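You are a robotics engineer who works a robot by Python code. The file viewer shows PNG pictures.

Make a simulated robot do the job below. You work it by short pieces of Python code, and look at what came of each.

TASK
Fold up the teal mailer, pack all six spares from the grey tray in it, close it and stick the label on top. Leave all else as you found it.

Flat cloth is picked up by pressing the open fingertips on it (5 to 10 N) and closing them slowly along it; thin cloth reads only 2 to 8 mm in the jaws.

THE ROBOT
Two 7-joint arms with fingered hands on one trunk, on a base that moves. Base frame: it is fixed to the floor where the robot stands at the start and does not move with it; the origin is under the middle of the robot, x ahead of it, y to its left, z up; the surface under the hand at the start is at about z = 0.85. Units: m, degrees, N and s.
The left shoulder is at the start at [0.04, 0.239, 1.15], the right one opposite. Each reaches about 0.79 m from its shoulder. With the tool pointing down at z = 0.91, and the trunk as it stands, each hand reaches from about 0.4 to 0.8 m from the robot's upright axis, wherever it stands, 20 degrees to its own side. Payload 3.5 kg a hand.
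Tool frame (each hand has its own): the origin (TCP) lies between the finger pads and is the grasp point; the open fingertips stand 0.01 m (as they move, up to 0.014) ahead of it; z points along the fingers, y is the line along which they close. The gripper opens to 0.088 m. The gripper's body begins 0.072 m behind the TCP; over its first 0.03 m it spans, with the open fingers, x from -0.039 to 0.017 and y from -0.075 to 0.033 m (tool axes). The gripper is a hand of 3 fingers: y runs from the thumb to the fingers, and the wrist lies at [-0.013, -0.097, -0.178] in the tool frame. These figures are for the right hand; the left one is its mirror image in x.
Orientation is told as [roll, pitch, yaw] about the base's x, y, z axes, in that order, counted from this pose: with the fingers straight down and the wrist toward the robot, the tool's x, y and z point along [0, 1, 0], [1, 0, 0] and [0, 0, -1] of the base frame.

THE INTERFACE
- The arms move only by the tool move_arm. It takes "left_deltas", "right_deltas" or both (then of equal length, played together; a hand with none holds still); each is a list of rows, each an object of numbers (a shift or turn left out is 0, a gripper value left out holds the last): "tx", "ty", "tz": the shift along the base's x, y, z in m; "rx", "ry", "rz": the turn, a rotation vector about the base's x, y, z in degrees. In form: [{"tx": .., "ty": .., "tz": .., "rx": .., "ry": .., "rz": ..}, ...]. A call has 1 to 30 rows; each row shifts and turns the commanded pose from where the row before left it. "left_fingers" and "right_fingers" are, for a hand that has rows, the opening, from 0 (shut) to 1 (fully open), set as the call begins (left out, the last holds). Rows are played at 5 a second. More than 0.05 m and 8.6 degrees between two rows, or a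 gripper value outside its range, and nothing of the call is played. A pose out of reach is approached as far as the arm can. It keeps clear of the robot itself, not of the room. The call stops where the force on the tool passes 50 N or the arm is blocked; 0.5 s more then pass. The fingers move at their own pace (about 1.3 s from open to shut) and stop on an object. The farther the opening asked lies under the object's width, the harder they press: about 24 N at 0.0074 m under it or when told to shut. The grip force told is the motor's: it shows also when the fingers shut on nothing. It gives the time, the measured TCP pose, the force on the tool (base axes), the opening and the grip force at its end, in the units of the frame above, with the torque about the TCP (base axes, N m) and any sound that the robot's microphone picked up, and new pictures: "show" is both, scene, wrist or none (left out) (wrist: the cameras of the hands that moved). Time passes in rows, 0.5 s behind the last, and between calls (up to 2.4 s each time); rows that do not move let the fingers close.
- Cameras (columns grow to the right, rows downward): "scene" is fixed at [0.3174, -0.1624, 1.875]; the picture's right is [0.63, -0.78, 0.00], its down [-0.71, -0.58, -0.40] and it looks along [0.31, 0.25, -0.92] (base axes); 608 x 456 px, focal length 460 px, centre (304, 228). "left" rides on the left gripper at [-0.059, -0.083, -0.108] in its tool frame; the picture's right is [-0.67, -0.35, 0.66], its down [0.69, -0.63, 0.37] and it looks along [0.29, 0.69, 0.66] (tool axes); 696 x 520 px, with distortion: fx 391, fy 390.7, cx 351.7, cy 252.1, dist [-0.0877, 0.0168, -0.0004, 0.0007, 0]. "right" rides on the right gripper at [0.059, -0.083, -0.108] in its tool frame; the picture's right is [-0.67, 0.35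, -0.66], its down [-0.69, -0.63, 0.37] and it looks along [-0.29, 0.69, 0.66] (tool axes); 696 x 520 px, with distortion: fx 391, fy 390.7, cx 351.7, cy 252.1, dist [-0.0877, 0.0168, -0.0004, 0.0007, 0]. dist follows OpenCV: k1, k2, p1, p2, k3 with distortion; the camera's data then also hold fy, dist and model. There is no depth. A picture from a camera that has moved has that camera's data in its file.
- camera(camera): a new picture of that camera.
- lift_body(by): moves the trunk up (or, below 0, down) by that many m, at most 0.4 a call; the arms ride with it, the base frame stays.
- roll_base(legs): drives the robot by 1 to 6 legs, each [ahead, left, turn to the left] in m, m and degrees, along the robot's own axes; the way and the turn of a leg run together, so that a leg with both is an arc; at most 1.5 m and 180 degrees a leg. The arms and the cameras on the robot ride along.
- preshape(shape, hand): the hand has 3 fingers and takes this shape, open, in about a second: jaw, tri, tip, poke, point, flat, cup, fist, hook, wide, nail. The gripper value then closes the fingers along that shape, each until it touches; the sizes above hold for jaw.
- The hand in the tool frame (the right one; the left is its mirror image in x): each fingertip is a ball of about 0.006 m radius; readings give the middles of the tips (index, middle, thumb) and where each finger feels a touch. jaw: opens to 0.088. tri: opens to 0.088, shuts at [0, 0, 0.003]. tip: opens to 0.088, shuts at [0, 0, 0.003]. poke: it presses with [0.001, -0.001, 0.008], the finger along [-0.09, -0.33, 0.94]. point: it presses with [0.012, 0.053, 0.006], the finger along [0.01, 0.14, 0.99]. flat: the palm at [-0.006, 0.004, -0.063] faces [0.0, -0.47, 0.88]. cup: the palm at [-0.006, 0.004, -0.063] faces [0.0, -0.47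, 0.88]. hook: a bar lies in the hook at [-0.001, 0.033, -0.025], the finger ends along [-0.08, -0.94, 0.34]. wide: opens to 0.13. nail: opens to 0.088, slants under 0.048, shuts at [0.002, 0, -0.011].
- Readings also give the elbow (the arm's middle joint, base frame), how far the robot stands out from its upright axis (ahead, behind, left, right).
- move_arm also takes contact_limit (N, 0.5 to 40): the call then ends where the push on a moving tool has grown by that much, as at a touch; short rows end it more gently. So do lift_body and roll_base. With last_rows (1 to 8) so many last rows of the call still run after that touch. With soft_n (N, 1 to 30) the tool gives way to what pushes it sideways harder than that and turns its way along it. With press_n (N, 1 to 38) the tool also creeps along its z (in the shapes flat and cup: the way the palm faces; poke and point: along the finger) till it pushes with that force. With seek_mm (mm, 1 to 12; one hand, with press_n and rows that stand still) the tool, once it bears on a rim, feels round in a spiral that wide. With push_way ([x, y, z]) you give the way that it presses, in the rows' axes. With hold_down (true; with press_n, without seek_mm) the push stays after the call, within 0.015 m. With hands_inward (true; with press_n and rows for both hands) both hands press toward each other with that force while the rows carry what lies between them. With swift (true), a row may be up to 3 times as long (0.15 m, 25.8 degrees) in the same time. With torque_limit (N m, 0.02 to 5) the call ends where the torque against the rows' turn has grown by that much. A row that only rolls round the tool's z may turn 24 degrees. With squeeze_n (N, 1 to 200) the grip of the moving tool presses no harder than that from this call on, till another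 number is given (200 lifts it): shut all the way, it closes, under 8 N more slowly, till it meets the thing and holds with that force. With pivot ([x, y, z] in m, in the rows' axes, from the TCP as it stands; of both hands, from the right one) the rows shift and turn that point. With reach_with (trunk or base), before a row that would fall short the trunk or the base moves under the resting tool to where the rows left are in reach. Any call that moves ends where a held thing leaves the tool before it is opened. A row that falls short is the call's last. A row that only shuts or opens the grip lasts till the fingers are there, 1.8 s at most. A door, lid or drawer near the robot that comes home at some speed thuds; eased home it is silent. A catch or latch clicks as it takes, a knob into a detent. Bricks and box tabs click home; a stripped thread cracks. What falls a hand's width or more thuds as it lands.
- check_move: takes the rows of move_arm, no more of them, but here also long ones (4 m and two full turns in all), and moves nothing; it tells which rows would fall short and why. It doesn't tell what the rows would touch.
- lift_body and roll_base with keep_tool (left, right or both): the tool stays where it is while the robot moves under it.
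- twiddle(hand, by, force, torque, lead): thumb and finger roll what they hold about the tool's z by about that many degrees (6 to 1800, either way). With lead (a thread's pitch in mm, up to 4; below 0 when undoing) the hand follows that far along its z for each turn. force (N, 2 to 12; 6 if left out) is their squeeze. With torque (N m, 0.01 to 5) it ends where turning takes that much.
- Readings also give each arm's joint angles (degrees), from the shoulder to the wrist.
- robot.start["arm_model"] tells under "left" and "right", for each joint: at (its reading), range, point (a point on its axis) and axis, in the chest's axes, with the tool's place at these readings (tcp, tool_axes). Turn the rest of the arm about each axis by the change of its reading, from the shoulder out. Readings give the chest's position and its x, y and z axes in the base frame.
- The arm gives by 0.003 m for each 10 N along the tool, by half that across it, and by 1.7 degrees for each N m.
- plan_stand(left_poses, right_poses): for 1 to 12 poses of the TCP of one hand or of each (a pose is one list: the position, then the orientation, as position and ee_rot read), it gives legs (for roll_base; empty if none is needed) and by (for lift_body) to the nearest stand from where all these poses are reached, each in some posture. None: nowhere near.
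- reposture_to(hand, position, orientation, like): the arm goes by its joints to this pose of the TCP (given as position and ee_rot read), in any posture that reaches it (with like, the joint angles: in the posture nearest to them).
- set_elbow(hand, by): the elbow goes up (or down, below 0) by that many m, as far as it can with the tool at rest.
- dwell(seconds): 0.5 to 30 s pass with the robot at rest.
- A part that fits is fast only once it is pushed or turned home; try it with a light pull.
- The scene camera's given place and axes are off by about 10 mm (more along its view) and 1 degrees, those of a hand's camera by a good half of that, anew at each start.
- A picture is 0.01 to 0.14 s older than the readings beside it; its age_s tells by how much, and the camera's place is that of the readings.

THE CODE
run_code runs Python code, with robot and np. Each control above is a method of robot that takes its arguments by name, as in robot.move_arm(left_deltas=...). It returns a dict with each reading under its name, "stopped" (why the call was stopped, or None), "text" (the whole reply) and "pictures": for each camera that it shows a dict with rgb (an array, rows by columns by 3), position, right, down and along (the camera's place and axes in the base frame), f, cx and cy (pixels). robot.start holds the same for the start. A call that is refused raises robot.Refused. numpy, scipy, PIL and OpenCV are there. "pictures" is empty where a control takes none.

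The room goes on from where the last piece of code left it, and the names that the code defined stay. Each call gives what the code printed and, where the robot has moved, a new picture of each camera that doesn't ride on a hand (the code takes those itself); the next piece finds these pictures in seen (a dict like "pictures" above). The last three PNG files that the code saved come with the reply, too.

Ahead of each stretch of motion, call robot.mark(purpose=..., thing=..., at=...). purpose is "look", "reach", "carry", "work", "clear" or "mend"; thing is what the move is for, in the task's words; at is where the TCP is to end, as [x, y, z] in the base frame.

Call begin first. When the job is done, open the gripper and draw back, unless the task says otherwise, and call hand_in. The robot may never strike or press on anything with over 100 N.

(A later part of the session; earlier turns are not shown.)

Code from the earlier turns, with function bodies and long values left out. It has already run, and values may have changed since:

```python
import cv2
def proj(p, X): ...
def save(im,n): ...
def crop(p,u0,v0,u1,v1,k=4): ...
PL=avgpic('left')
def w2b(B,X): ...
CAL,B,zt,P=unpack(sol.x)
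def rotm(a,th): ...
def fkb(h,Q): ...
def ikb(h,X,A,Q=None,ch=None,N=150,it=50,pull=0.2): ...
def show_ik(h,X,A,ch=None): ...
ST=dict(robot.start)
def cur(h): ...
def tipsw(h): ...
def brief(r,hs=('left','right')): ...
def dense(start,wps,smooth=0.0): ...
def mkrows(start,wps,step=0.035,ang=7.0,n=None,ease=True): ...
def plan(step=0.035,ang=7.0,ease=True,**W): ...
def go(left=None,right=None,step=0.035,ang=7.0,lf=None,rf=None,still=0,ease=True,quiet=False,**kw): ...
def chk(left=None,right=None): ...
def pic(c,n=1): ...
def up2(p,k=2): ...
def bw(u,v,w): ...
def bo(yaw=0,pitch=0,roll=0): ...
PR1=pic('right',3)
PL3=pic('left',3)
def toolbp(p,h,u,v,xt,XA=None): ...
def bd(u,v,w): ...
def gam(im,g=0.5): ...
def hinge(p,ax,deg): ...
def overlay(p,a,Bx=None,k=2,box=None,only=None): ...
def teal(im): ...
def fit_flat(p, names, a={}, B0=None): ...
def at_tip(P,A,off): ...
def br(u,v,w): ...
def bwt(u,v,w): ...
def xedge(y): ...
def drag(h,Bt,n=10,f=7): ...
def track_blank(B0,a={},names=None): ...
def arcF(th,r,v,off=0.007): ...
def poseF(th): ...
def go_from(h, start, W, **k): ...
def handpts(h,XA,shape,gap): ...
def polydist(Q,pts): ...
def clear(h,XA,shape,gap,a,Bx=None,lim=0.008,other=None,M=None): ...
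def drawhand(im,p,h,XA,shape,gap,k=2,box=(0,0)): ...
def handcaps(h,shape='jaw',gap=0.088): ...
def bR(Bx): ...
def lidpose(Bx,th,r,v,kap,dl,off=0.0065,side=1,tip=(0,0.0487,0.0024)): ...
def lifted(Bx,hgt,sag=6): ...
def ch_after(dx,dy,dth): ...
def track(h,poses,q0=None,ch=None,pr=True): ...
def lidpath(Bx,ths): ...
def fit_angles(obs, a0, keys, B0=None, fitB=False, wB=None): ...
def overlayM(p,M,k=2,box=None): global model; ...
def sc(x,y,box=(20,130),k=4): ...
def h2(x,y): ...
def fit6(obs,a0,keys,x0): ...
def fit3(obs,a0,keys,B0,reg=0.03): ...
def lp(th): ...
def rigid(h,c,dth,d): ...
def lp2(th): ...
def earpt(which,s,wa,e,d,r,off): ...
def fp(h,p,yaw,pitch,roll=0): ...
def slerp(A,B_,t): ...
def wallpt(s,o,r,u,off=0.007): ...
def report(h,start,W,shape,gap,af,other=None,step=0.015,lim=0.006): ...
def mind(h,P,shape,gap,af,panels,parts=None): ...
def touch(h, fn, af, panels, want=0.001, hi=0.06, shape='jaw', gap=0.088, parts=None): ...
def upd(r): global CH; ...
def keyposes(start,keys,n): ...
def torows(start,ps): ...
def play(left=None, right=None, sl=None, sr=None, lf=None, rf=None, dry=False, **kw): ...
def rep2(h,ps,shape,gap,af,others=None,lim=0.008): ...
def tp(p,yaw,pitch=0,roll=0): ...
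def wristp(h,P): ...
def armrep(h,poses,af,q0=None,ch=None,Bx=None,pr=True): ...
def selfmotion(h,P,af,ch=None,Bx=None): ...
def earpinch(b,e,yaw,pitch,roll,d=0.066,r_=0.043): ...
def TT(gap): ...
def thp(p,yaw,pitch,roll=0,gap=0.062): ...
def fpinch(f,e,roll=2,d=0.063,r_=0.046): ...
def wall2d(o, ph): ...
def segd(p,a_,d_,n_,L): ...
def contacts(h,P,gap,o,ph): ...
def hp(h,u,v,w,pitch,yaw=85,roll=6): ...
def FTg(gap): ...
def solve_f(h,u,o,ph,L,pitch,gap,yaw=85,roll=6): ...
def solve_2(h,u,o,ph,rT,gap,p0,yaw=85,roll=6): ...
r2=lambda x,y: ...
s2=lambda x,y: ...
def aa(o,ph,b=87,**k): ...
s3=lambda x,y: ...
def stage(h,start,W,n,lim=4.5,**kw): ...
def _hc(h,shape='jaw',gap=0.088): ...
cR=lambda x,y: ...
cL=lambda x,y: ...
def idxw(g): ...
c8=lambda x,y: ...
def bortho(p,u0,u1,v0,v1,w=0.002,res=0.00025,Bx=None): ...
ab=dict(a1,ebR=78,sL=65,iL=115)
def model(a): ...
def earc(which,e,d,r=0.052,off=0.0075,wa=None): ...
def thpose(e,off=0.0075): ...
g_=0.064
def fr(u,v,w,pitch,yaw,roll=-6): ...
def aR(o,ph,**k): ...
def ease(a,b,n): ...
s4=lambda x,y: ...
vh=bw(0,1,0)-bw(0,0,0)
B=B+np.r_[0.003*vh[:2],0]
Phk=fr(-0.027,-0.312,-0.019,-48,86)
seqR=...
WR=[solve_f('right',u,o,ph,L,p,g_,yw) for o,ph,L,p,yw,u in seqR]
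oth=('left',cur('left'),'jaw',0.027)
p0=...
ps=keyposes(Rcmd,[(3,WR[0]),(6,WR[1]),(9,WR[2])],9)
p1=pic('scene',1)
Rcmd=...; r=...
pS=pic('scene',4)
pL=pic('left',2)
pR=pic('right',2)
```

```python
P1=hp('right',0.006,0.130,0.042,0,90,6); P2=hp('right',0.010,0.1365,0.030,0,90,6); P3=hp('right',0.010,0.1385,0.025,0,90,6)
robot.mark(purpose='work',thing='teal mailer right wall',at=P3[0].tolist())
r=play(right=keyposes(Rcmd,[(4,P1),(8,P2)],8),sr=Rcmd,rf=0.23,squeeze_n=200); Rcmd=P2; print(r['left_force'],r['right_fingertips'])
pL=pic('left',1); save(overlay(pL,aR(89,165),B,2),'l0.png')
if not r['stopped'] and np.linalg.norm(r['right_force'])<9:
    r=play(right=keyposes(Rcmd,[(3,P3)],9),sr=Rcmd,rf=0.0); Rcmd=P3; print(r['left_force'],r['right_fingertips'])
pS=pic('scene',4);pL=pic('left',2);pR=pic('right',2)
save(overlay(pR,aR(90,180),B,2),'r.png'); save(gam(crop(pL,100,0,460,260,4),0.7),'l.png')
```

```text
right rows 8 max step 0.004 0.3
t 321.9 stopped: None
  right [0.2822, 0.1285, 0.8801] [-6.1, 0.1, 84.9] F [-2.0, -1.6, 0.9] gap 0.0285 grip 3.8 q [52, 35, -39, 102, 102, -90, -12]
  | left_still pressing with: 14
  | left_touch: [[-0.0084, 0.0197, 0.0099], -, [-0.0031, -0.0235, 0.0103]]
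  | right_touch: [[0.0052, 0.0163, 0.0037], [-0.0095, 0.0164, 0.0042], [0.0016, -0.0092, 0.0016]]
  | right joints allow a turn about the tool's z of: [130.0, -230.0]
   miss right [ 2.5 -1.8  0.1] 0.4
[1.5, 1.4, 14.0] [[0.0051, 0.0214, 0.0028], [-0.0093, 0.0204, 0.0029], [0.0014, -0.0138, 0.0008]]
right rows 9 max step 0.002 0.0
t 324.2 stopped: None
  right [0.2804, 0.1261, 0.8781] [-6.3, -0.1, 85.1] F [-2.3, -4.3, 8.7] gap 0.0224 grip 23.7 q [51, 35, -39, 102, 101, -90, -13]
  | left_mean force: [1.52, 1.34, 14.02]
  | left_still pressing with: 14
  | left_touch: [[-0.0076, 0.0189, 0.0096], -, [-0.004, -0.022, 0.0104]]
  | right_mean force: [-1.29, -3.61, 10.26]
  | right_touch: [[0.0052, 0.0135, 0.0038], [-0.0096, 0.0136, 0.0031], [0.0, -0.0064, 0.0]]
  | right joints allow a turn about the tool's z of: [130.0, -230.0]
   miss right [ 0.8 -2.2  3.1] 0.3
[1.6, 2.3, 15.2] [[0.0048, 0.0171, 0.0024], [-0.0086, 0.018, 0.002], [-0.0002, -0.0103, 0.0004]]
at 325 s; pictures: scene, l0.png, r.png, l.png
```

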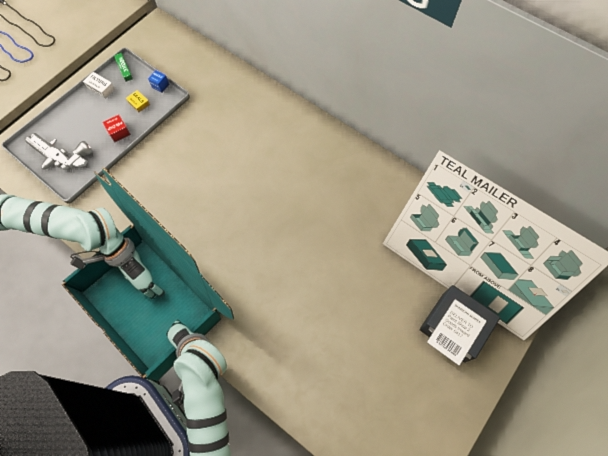

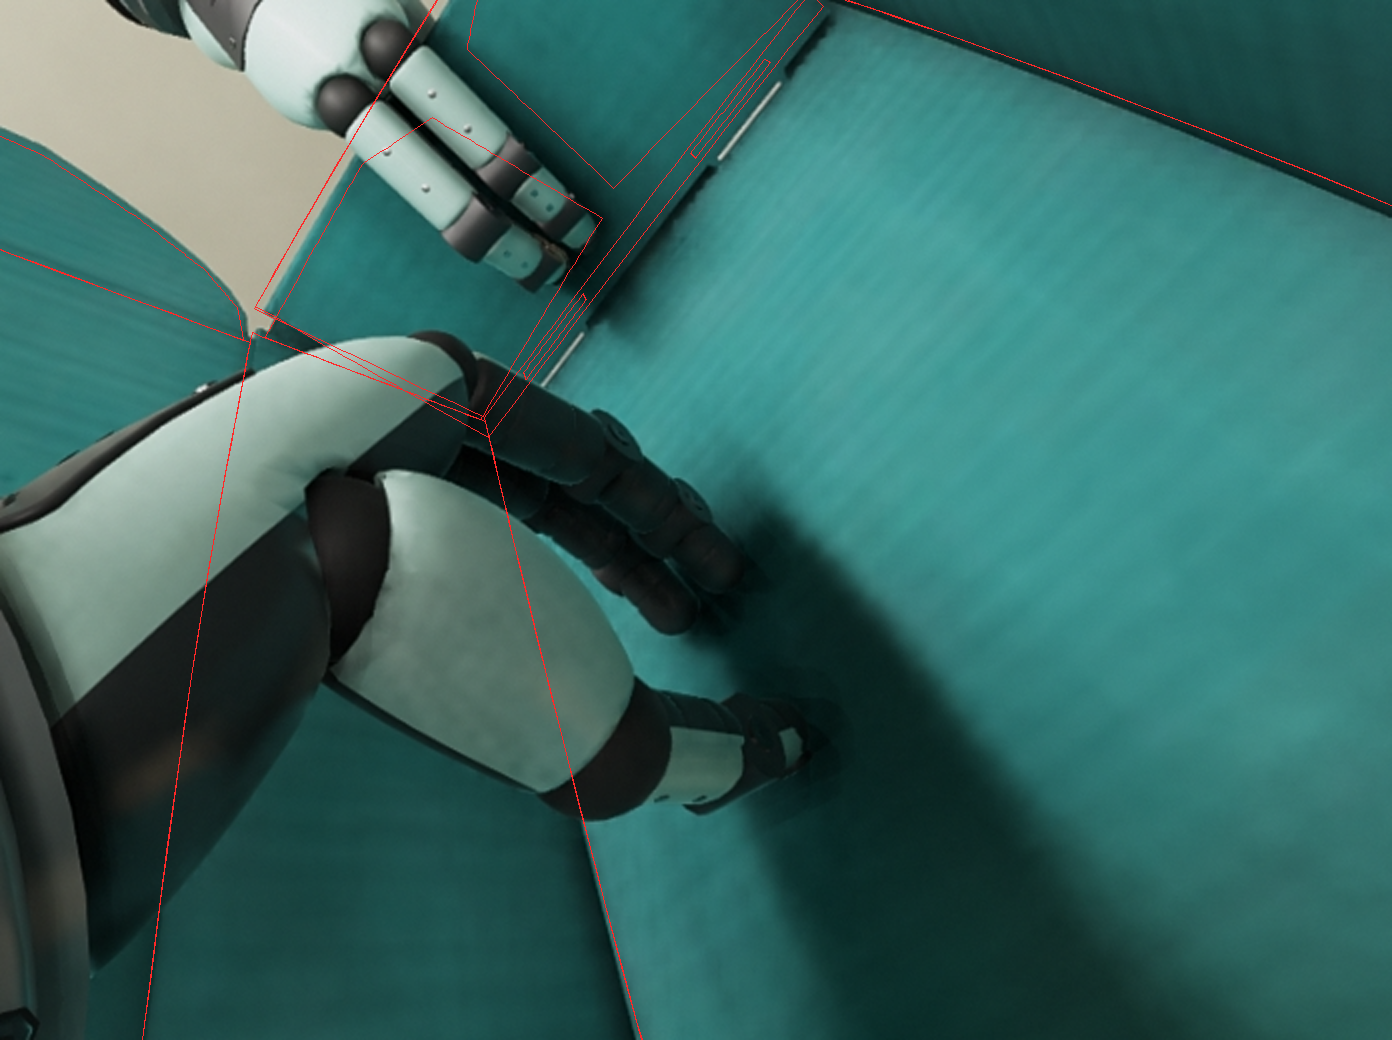

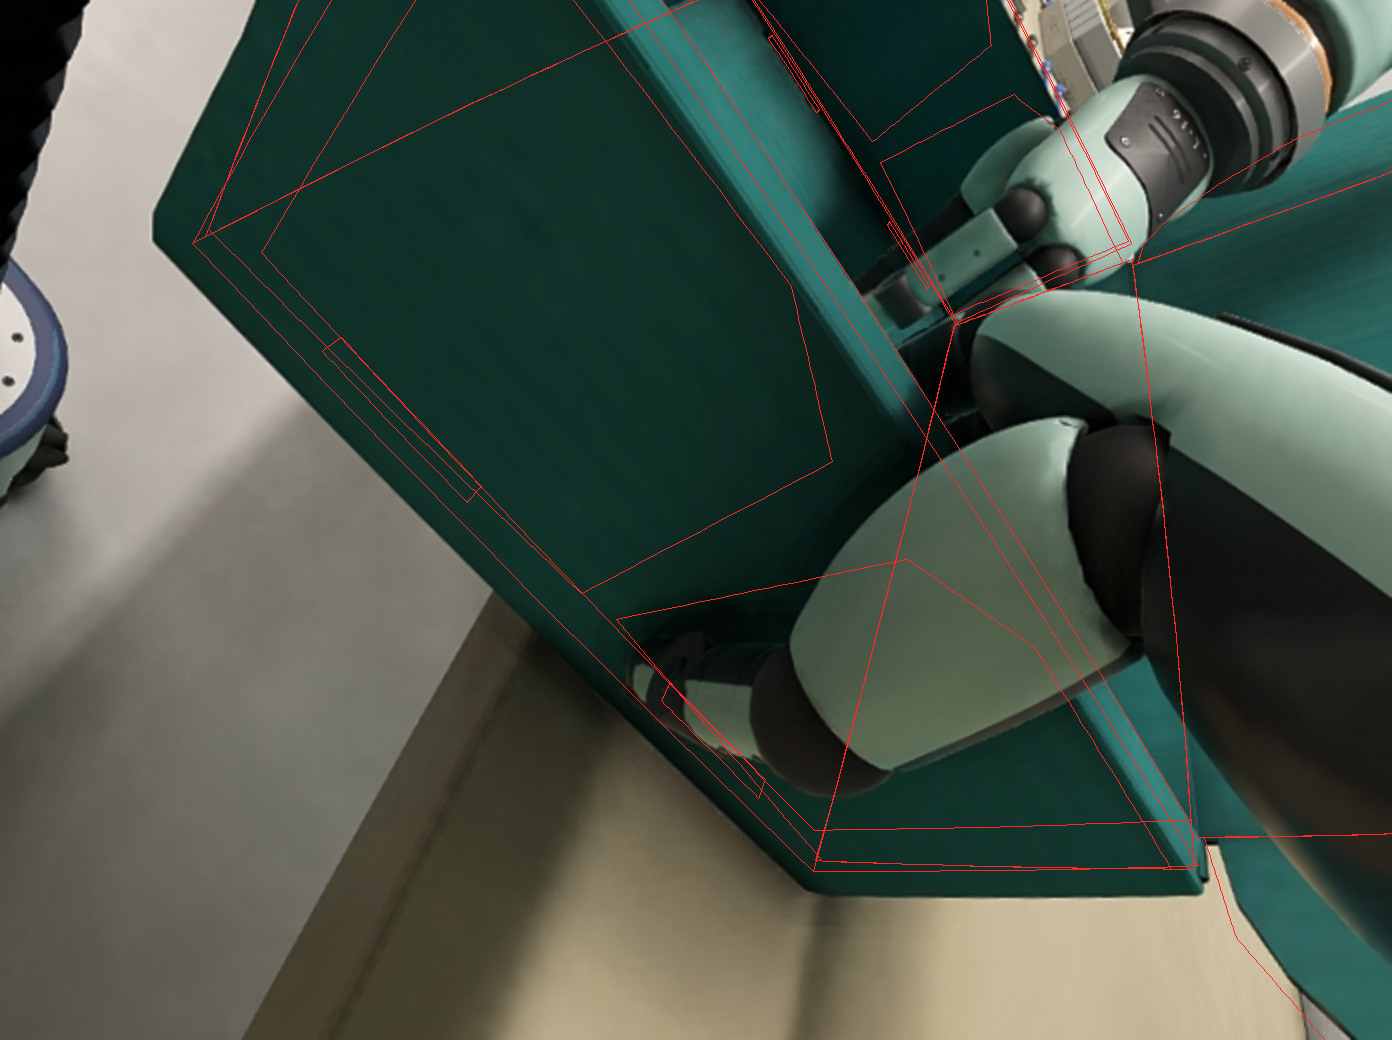

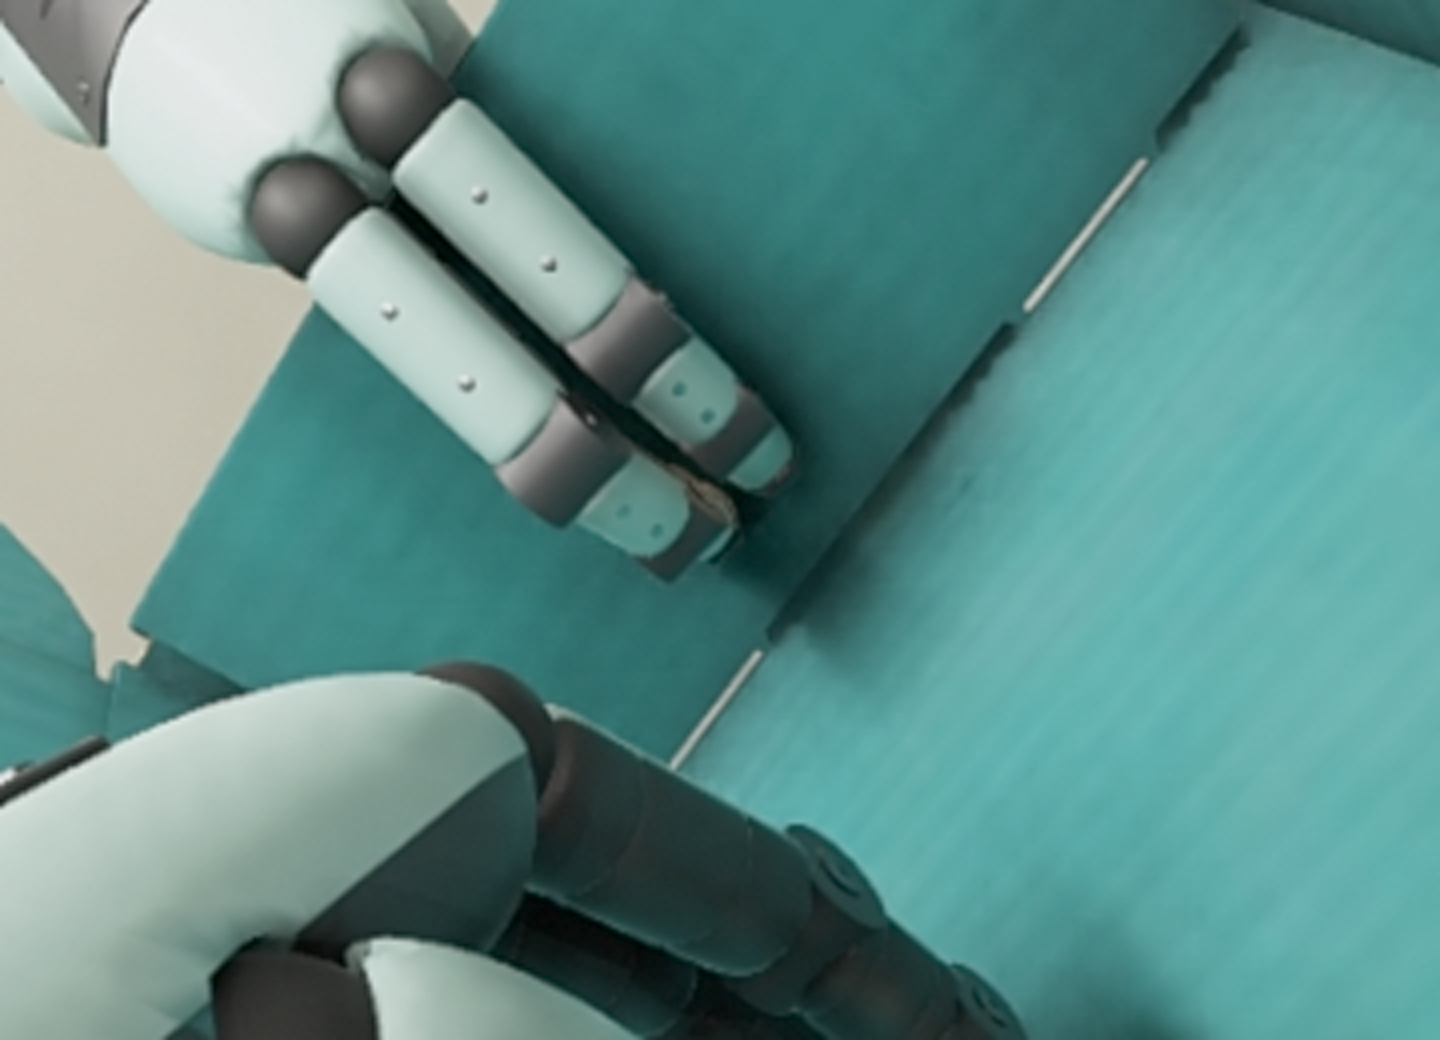

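```python
pS=pic('scene',4); pL=pic('left',3); pR=pic('right',3)
save(cv2.resize(pS['rgb'],None,fx=2,fy=2,interpolation=cv2.INTER_CUBIC),'s.png')
save(cv2.resize(gam(pL['rgb'],0.7),None,fx=1.6,fy=1.6,interpolation=cv2.INTER_CUBIC),'l.png')
save(cv2.resize(gam(pR['rgb'],0.7),None,fx=1.6,fy=1.6,interpolation=cv2.INTER_CUBIC),'r.png')
print(ST['text'])
print(Rcmd)
```

```text
clock: 324.2
left_position: [0.311, 0.2909, 0.8622]
left_ee_rot: [3.0, -0.3, -94.8]
left_force: [1.6, 2.3, 15.2]
left_mean force: [1.52, 1.34, 14.02]
left_still pressing with: 14
left_wrist_torque: [-0.19, 0.16, 0.0]
left_finger_gap: 0.0251
left_grasp_force: 0.0
left_shape: jaw
left_fingertips: [[-0.0044, 0.0177, 0.0038], [0.0095, 0.0196, 0.0033], [-0.0008, -0.0191, 0.0029]]
left_touch: [[-0.0076, 0.0189, 0.0096], -, [-0.004, -0.022, 0.0104]]
left_joint angles: [50.9, 53.9, -46.5, 106.0, 105.5, -72.2, -15.6]
left_elbow: [0.1741, 0.6311, 1.0301]
right_position: [0.2804, 0.1261, 0.8781]
right_ee_rot: [-6.3, -0.1, 85.1]
right_force: [-2.3, -4.3, 8.7]
right_mean force: [-1.29, -3.61, 10.26]
right_wrist_torque: [0.07, 0.01, 0.03]
right_finger_gap: 0.0224
right_grasp_force: 23.7
right_shape: wide
right_fingertips: [[0.0048, 0.0171, 0.0024], [-0.0086, 0.018, 0.002], [-0.0002, -0.0103, 0.0004]]
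right_touch: [[0.0052, 0.0135, 0.0038], [-0.0096, 0.0136, 0.0031], [0.0, -0.0064, 0.0]]
right_joint angles: [51.2, 35.1, -38.7, 102.3, 101.4, -89.9, -13.0]
right_elbow: [0.0579, -0.1541, 0.9805]
right joints allow a turn about the tool's z of: [130.0, -230.0]
trunk travel left (down, up): [-0.226, 0.229]
robot x, y, heading: [-0.1622, 0.2523, -10.2]
stands out: [0.514, 0.261, 0.51, 0.433]
chest position: [-0.1492, 0.2485, 1.1483]
chest axes: [[0.9747, -0.1747, -0.1395], [0.1765, 0.9843, 0.0007], [0.1372, -0.0253, 0.9902]]
(array([0.27957201, 0.12829169, 0.875     ]), array([[-0.99108168,  0.08310455,  0.10416688],
       [ 0.08264929,  0.99654083, -0.00868679],
       [-0.10452846,  0.        , -0.9945219 ]]))
at 325 s; pictures: s.png, l.png, r.png
```

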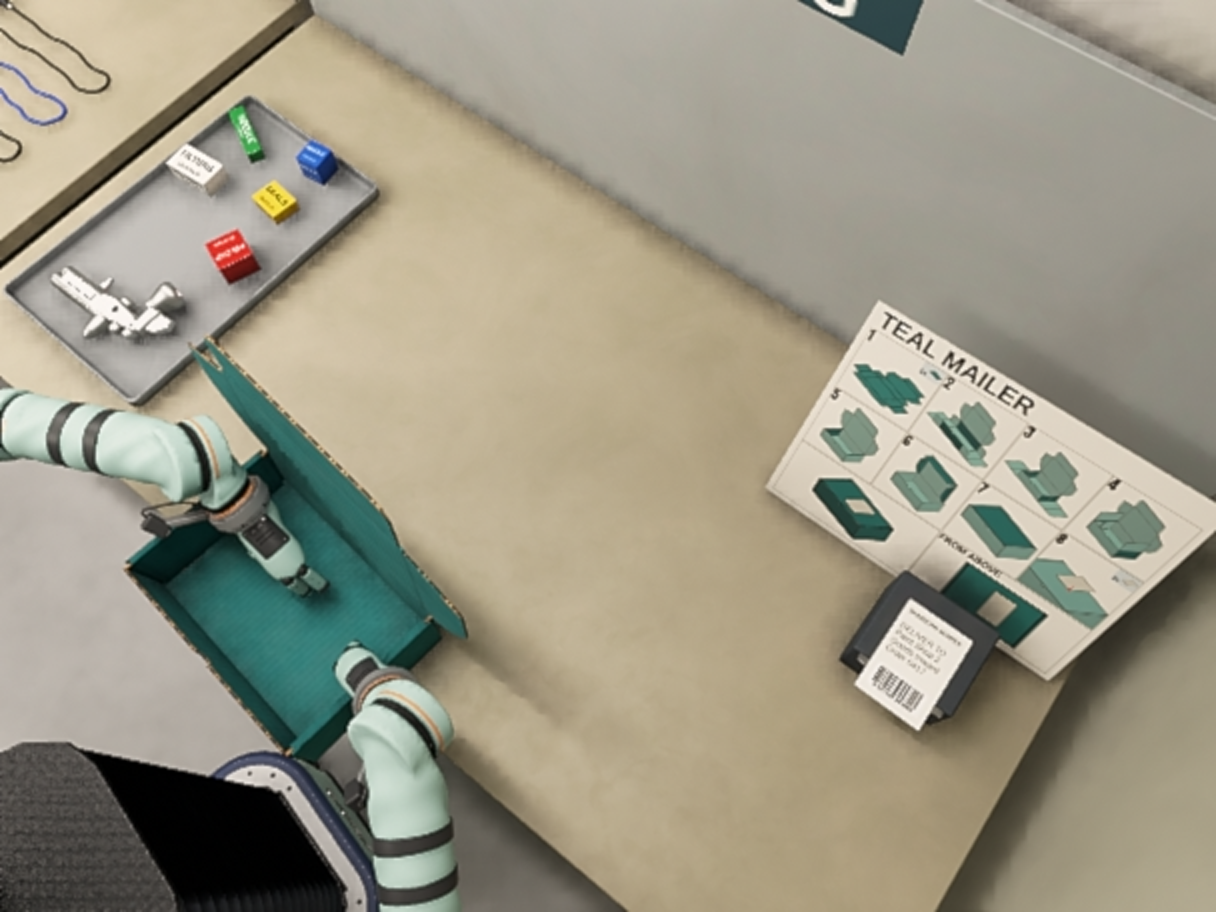

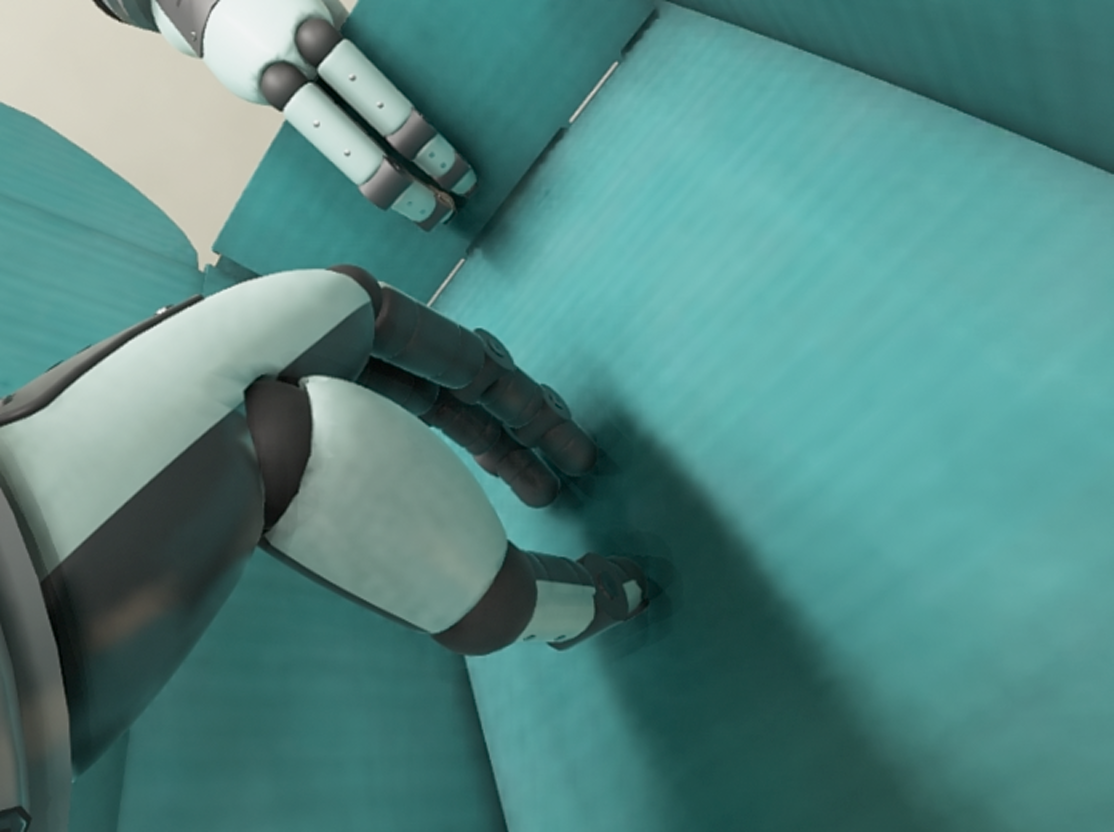

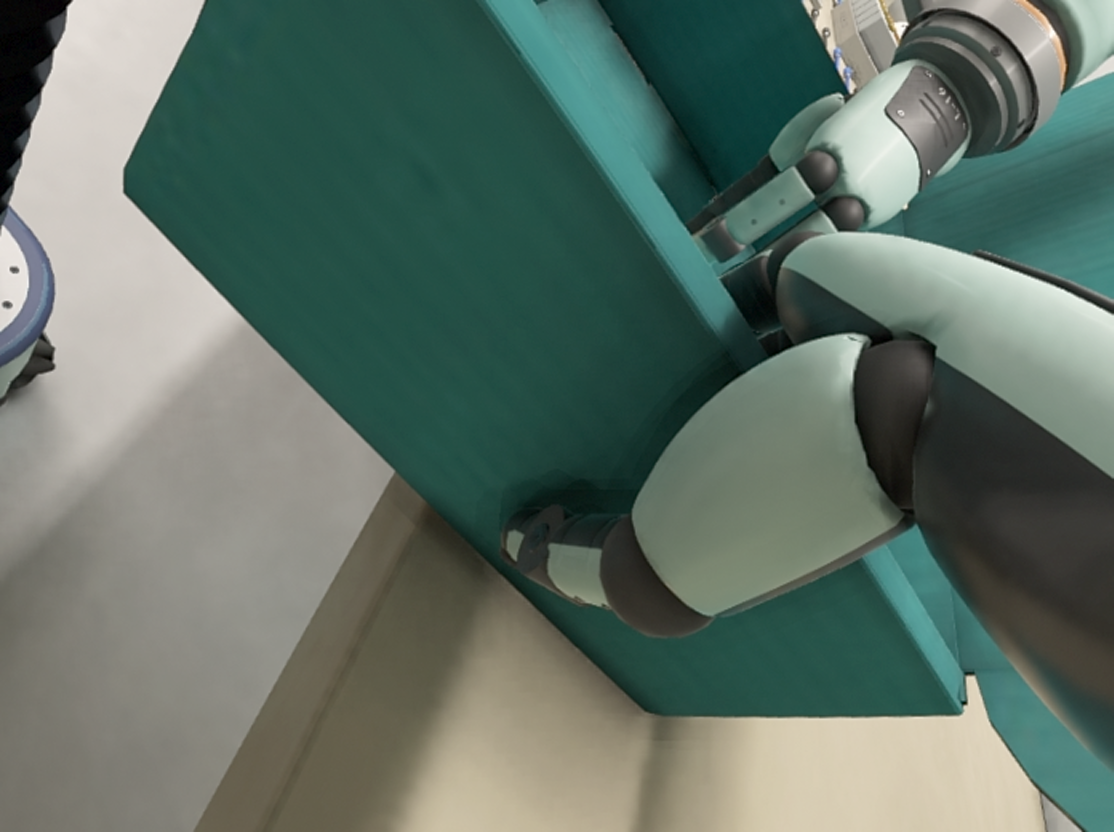

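```python
uh=np.array([np.cos(B[2]),np.sin(B[2]),0]); vh=np.array([-np.sin(B[2]),np.cos(B[2]),0]); zh=np.array([0,0,1.])
tgt=Rcmd[0]+0.0045*zh-0.003*vh
robot.mark(purpose='work',thing='teal mailer, right inner wall',at=tgt.round(4).tolist())
d=(tgt-Rcmd[0])/3
r=upd(robot.move_arm(right_deltas=[dict(tx=float(d[0]),ty=float(d[1]),tz=float(d[2]))]*3+[{}]*4,right_fingers=0,squeeze_n=200))
Rcmd=(tgt,Rcmd[1])
brief(r); print(r.get('right_fingertips'),r.get('right_touch'))
pL=pic('left',2); save(cv2.resize(gam(pL['rgb'],0.7),None,fx=1.6,fy=1.6,interpolation=cv2.INTER_CUBIC),'l.png')
```

```text
t 326.8 stopped: None
  left [0.3123, 0.2912, 0.8629] [3.0, -0.2, -94.8] F [1.9, 3.6, 13.9] gap 0.0259 grip 0.0 q [51, 54, -46, 106, 106, -72, -16]
  right [0.2812, 0.1232, 0.8783] [-6.2, 0.1, 84.9] F [-1.5, -5.2, -0.1] gap 0.0145 grip 24.1 q [51, 36, -39, 103, 102, -90, -13]
  | left_mean force: [0.39, 2.25, 14.19]
  | left_still pressing with: 14
  | left_touch: [[-0.0094, 0.0193, 0.0095], -, [-0.0033, -0.0229, 0.0097]]
  | right_mean force: [-1.67, -4.53, 0.01]
  | right_touch: [[0.0046, 0.0088, 0.0018], [-0.0087, 0.0087, 0.0022], [0.0001, -0.0019, 0.0003]]
  | right joints allow a turn about the tool's z of: [130.0, -230.0]
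[[0.0044, 0.0116, 0.0018], [-0.0091, 0.0115, 0.0021], [0.0, -0.0038, -0.0003]] [[0.0046, 0.0088, 0.0018], [-0.0087, 0.0087, 0.0022], [0.0001, -0.0019, 0.0003]]
at 327 s; pictures: scene, l.png
```

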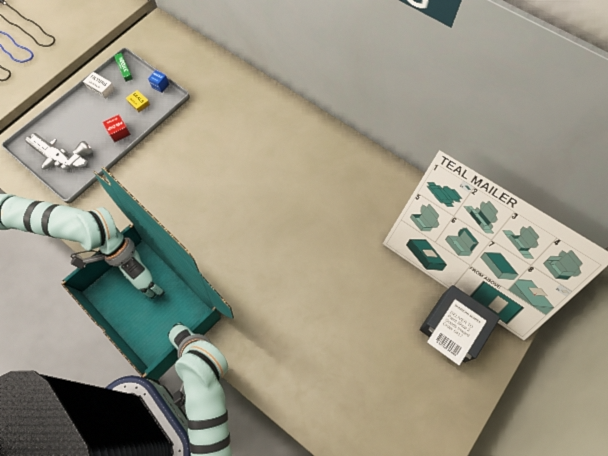

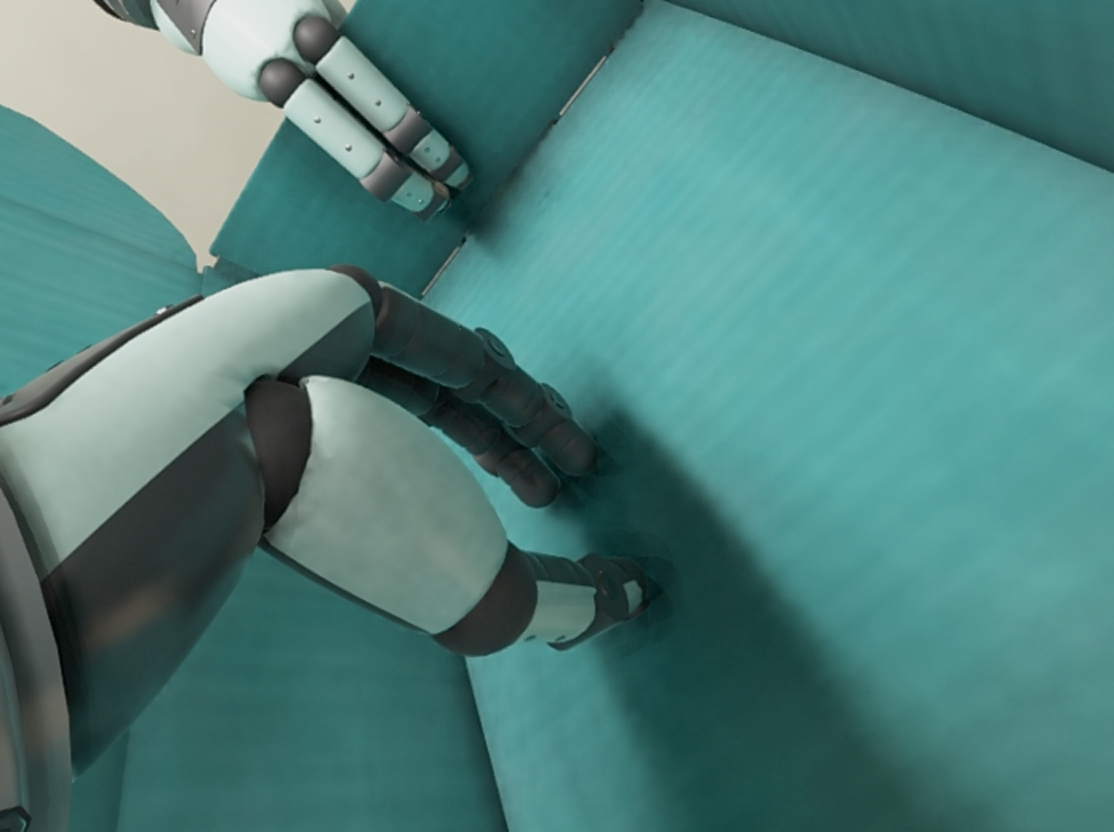

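```python
tgt=Rcmd[0]-0.010*zh-0.001*vh
robot.mark(purpose='work',thing='teal mailer, right inner wall',at=tgt.round(4).tolist())
d=-0.001*vh
r=upd(robot.move_arm(right_deltas=[dict(tx=float(d[0]),ty=float(d[1]))]+[{}]*9,right_fingers=0,squeeze_n=7,press_n=30))
brief(r); print(r.get('right_fingertips'),r.get('right_touch'))
pL=pic('left',2); save(cv2.resize(gam(pL['rgb'],0.7),None,fx=1.6,fy=1.6,interpolation=cv2.INTER_CUBIC),'l.png')
```

```text
t 329.3 stopped: None
  left [0.3116, 0.2932, 0.8632] [3.2, -0.2, -94.8] F [3.7, 1.7, 14.3] gap 0.0261 grip 0.0 q [51, 54, -46, 106, 105, -72, -16]
  right [0.2829, 0.1259, 0.8645] [-6.4, 0.0, 84.9] F [-3.6, -2.4, 31.4] gap 0.0149 grip 6.9 q [50, 35, -39, 100, 100, -89, -15]
  | left_mean force: [3.07, 2.45, 14.65]
  | left_still pressing with: 14
  | left_touch: [[-0.0072, 0.0201, 0.0095], -, [-0.0029, -0.0241, 0.0099]]
  | right_mean force: [-2.5, -3.04, 22.37]
  | right_touch: [[0.0055, 0.006, 0.0025], -, [-0.0004, -0.003, 0.001]]
  | right joints allow a turn about the tool's z of: [130.0, -220.0]
  | heard: click, click
[[0.005, 0.011, 0.002], [-0.0091, 0.0115, 0.0021], [-0.0005, -0.0078, 0.0012]] [[0.0055, 0.006, 0.0025], None, [-0.0004, -0.003, 0.001]]
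at 329 s; pictures: scene, l.png
```

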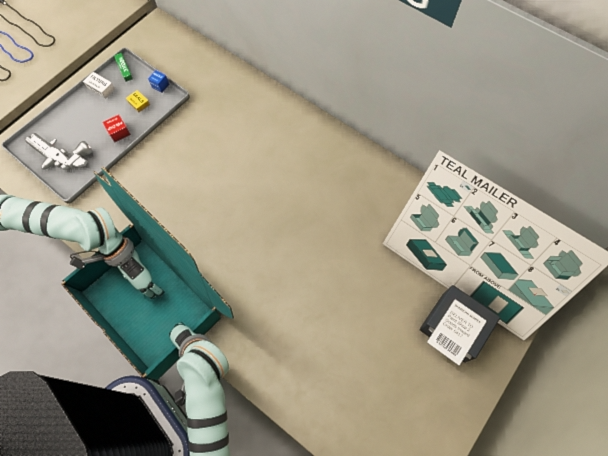

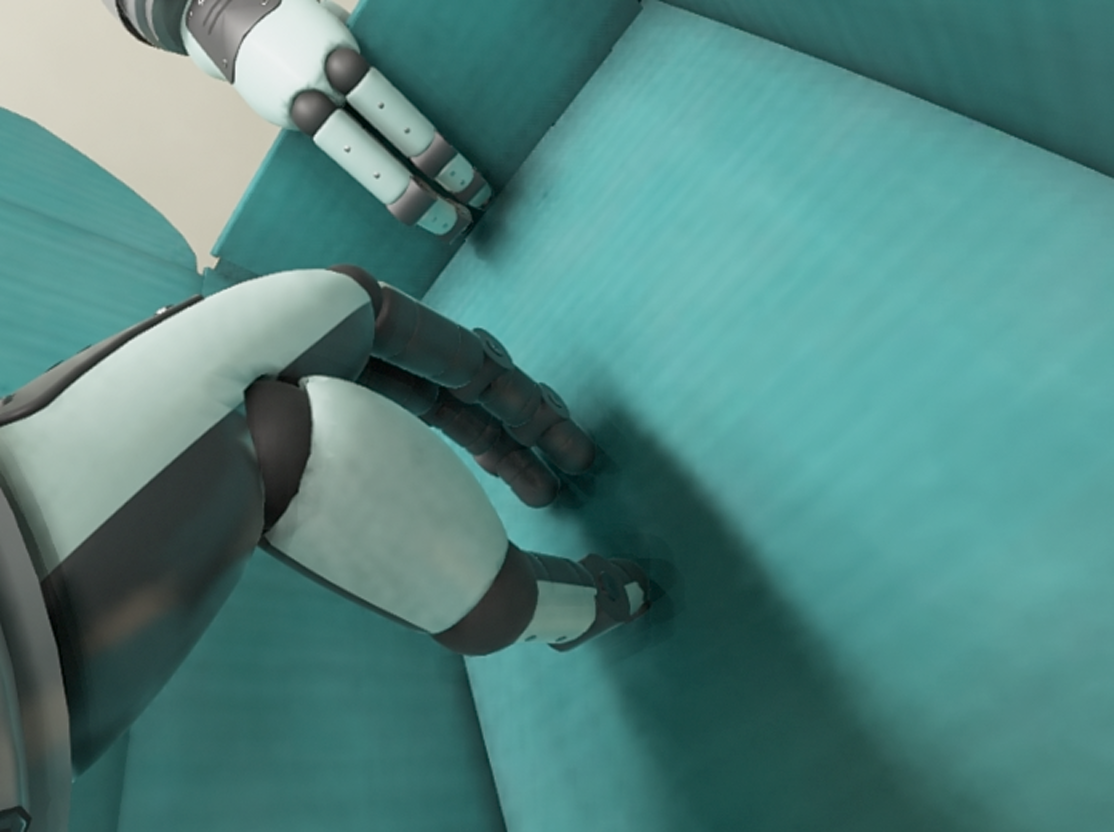

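```python
pS=pic('scene',10)
save(crop(pS,0,35,200,210,6),'s.png')
print(CAL)
```

```text
{'left': array([-0.00104904,  0.00223972, -0.00068319,  0.00269194, -0.01109148,
       -0.01078379]), 'right': array([ 0.00012166,  0.00489766,  0.00303174, -0.00116793, -0.00375352,
        0.00133844]), 'scene': array([ 0.00318879,  0.00353889, -0.02376615, -0.00550984, -0.00458486,
        0.00410873])}
at 329 s; pictures: s.png
```

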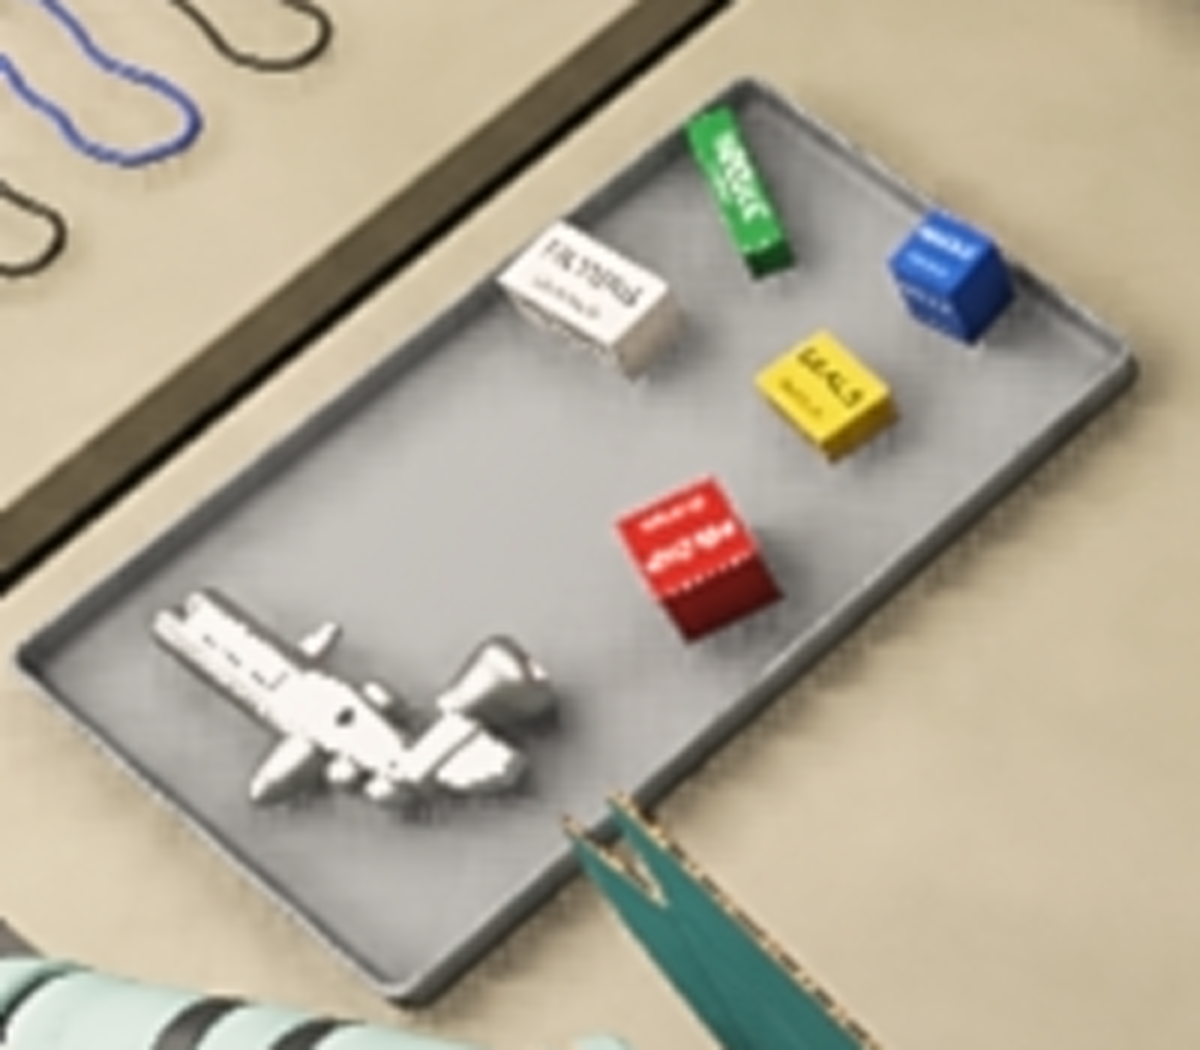

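```python
tc=np.array([0.55,0.75,0.86])
cands=[]
for k,v in list(globals().items()):
    if isinstance(v,dict) and 'rgb' in v and 'position' in v and v['rgb'].shape[1]==696:
        try:
            out=[]
            for X in ([0.42,0.77,0.87],[0.56,0.68,0.87],[0.72,0.75,0.87]):
                X=np.array(X); d=X-v['position']; z=d@v['along']
                uv=proj(v,X[None])[0]
                ok=z>0 and np.linalg.norm(d)<1.6*z and 0<uv[0]<696 and 0<uv[1]<520
                out.append((uv.round().astype(int).tolist(),round(float(np.linalg.norm(d)),2)) if ok else None)
            if any(out): print(k,v['position'].round(2),out); cands.append(k)
        except Exception as e: print(k,e)
```

```text
P0_left [0.23 0.41 1.15] [([239, 462], 0.5), ([262, 318], 0.51), ([217, 272], 0.66)]
PL [0.23 0.41 1.15] [([239, 462], 0.5), ([262, 318], 0.51), ([217, 272], 0.66)]
PR1 [0.39 0.18 1.02] [None, ([457, 83], 0.55), ([522, 138], 0.68)]
PL3 [0.19 0.35 0.97] [None, ([156, 361], 0.5), ([155, 320], 0.67)]
PR3 [0.39 0.18 0.96] [None, ([487, 53], 0.54), ([547, 117], 0.67)]
PL4 [0.2  0.35 0.94] [None, ([128, 353], 0.49), ([133, 313], 0.66)]
PL5 [0.21 0.35 0.94] [None, ([124, 358], 0.49), ([130, 316], 0.65)]
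PL6 [0.21 0.35 0.94] [None, ([126, 361], 0.48), ([133, 318], 0.65)]
PL7 [0.21 0.36 0.95] [None, ([135, 366], 0.48), ([139, 322], 0.65)]
PLa [0.21 0.36 0.95] [None, ([134, 365], 0.48), ([139, 321], 0.65)]
PRa [0.38 0.18 0.96] [None, ([490, 54], 0.53), ([550, 118], 0.66)]
pR [0.21 0.05 0.97] [([513, 57], 0.76), ([551, 148], 0.73), ([582, 194], 0.87)]
pR4 [ 0.25 -0.02  0.98] [([499, 40], 0.82), ([525, 129], 0.77), ([550, 181], 0.91)]
at 329 s; pictures: none, as the robot has not moved
```

```python
save(crop(PL,140,220,360,520,4),'a.png')
save(crop(PL3,60,250,260,500,4),'b.png')
save(crop(PR1,380,0,600,200,5),'c.png')
print('raw' in PL, 'raw' in P0_left, 'raw' in PR1, 'raw' in PL3)
```

```text
False False True True
at 329 s; pictures: a.png, b.png, c.png
```

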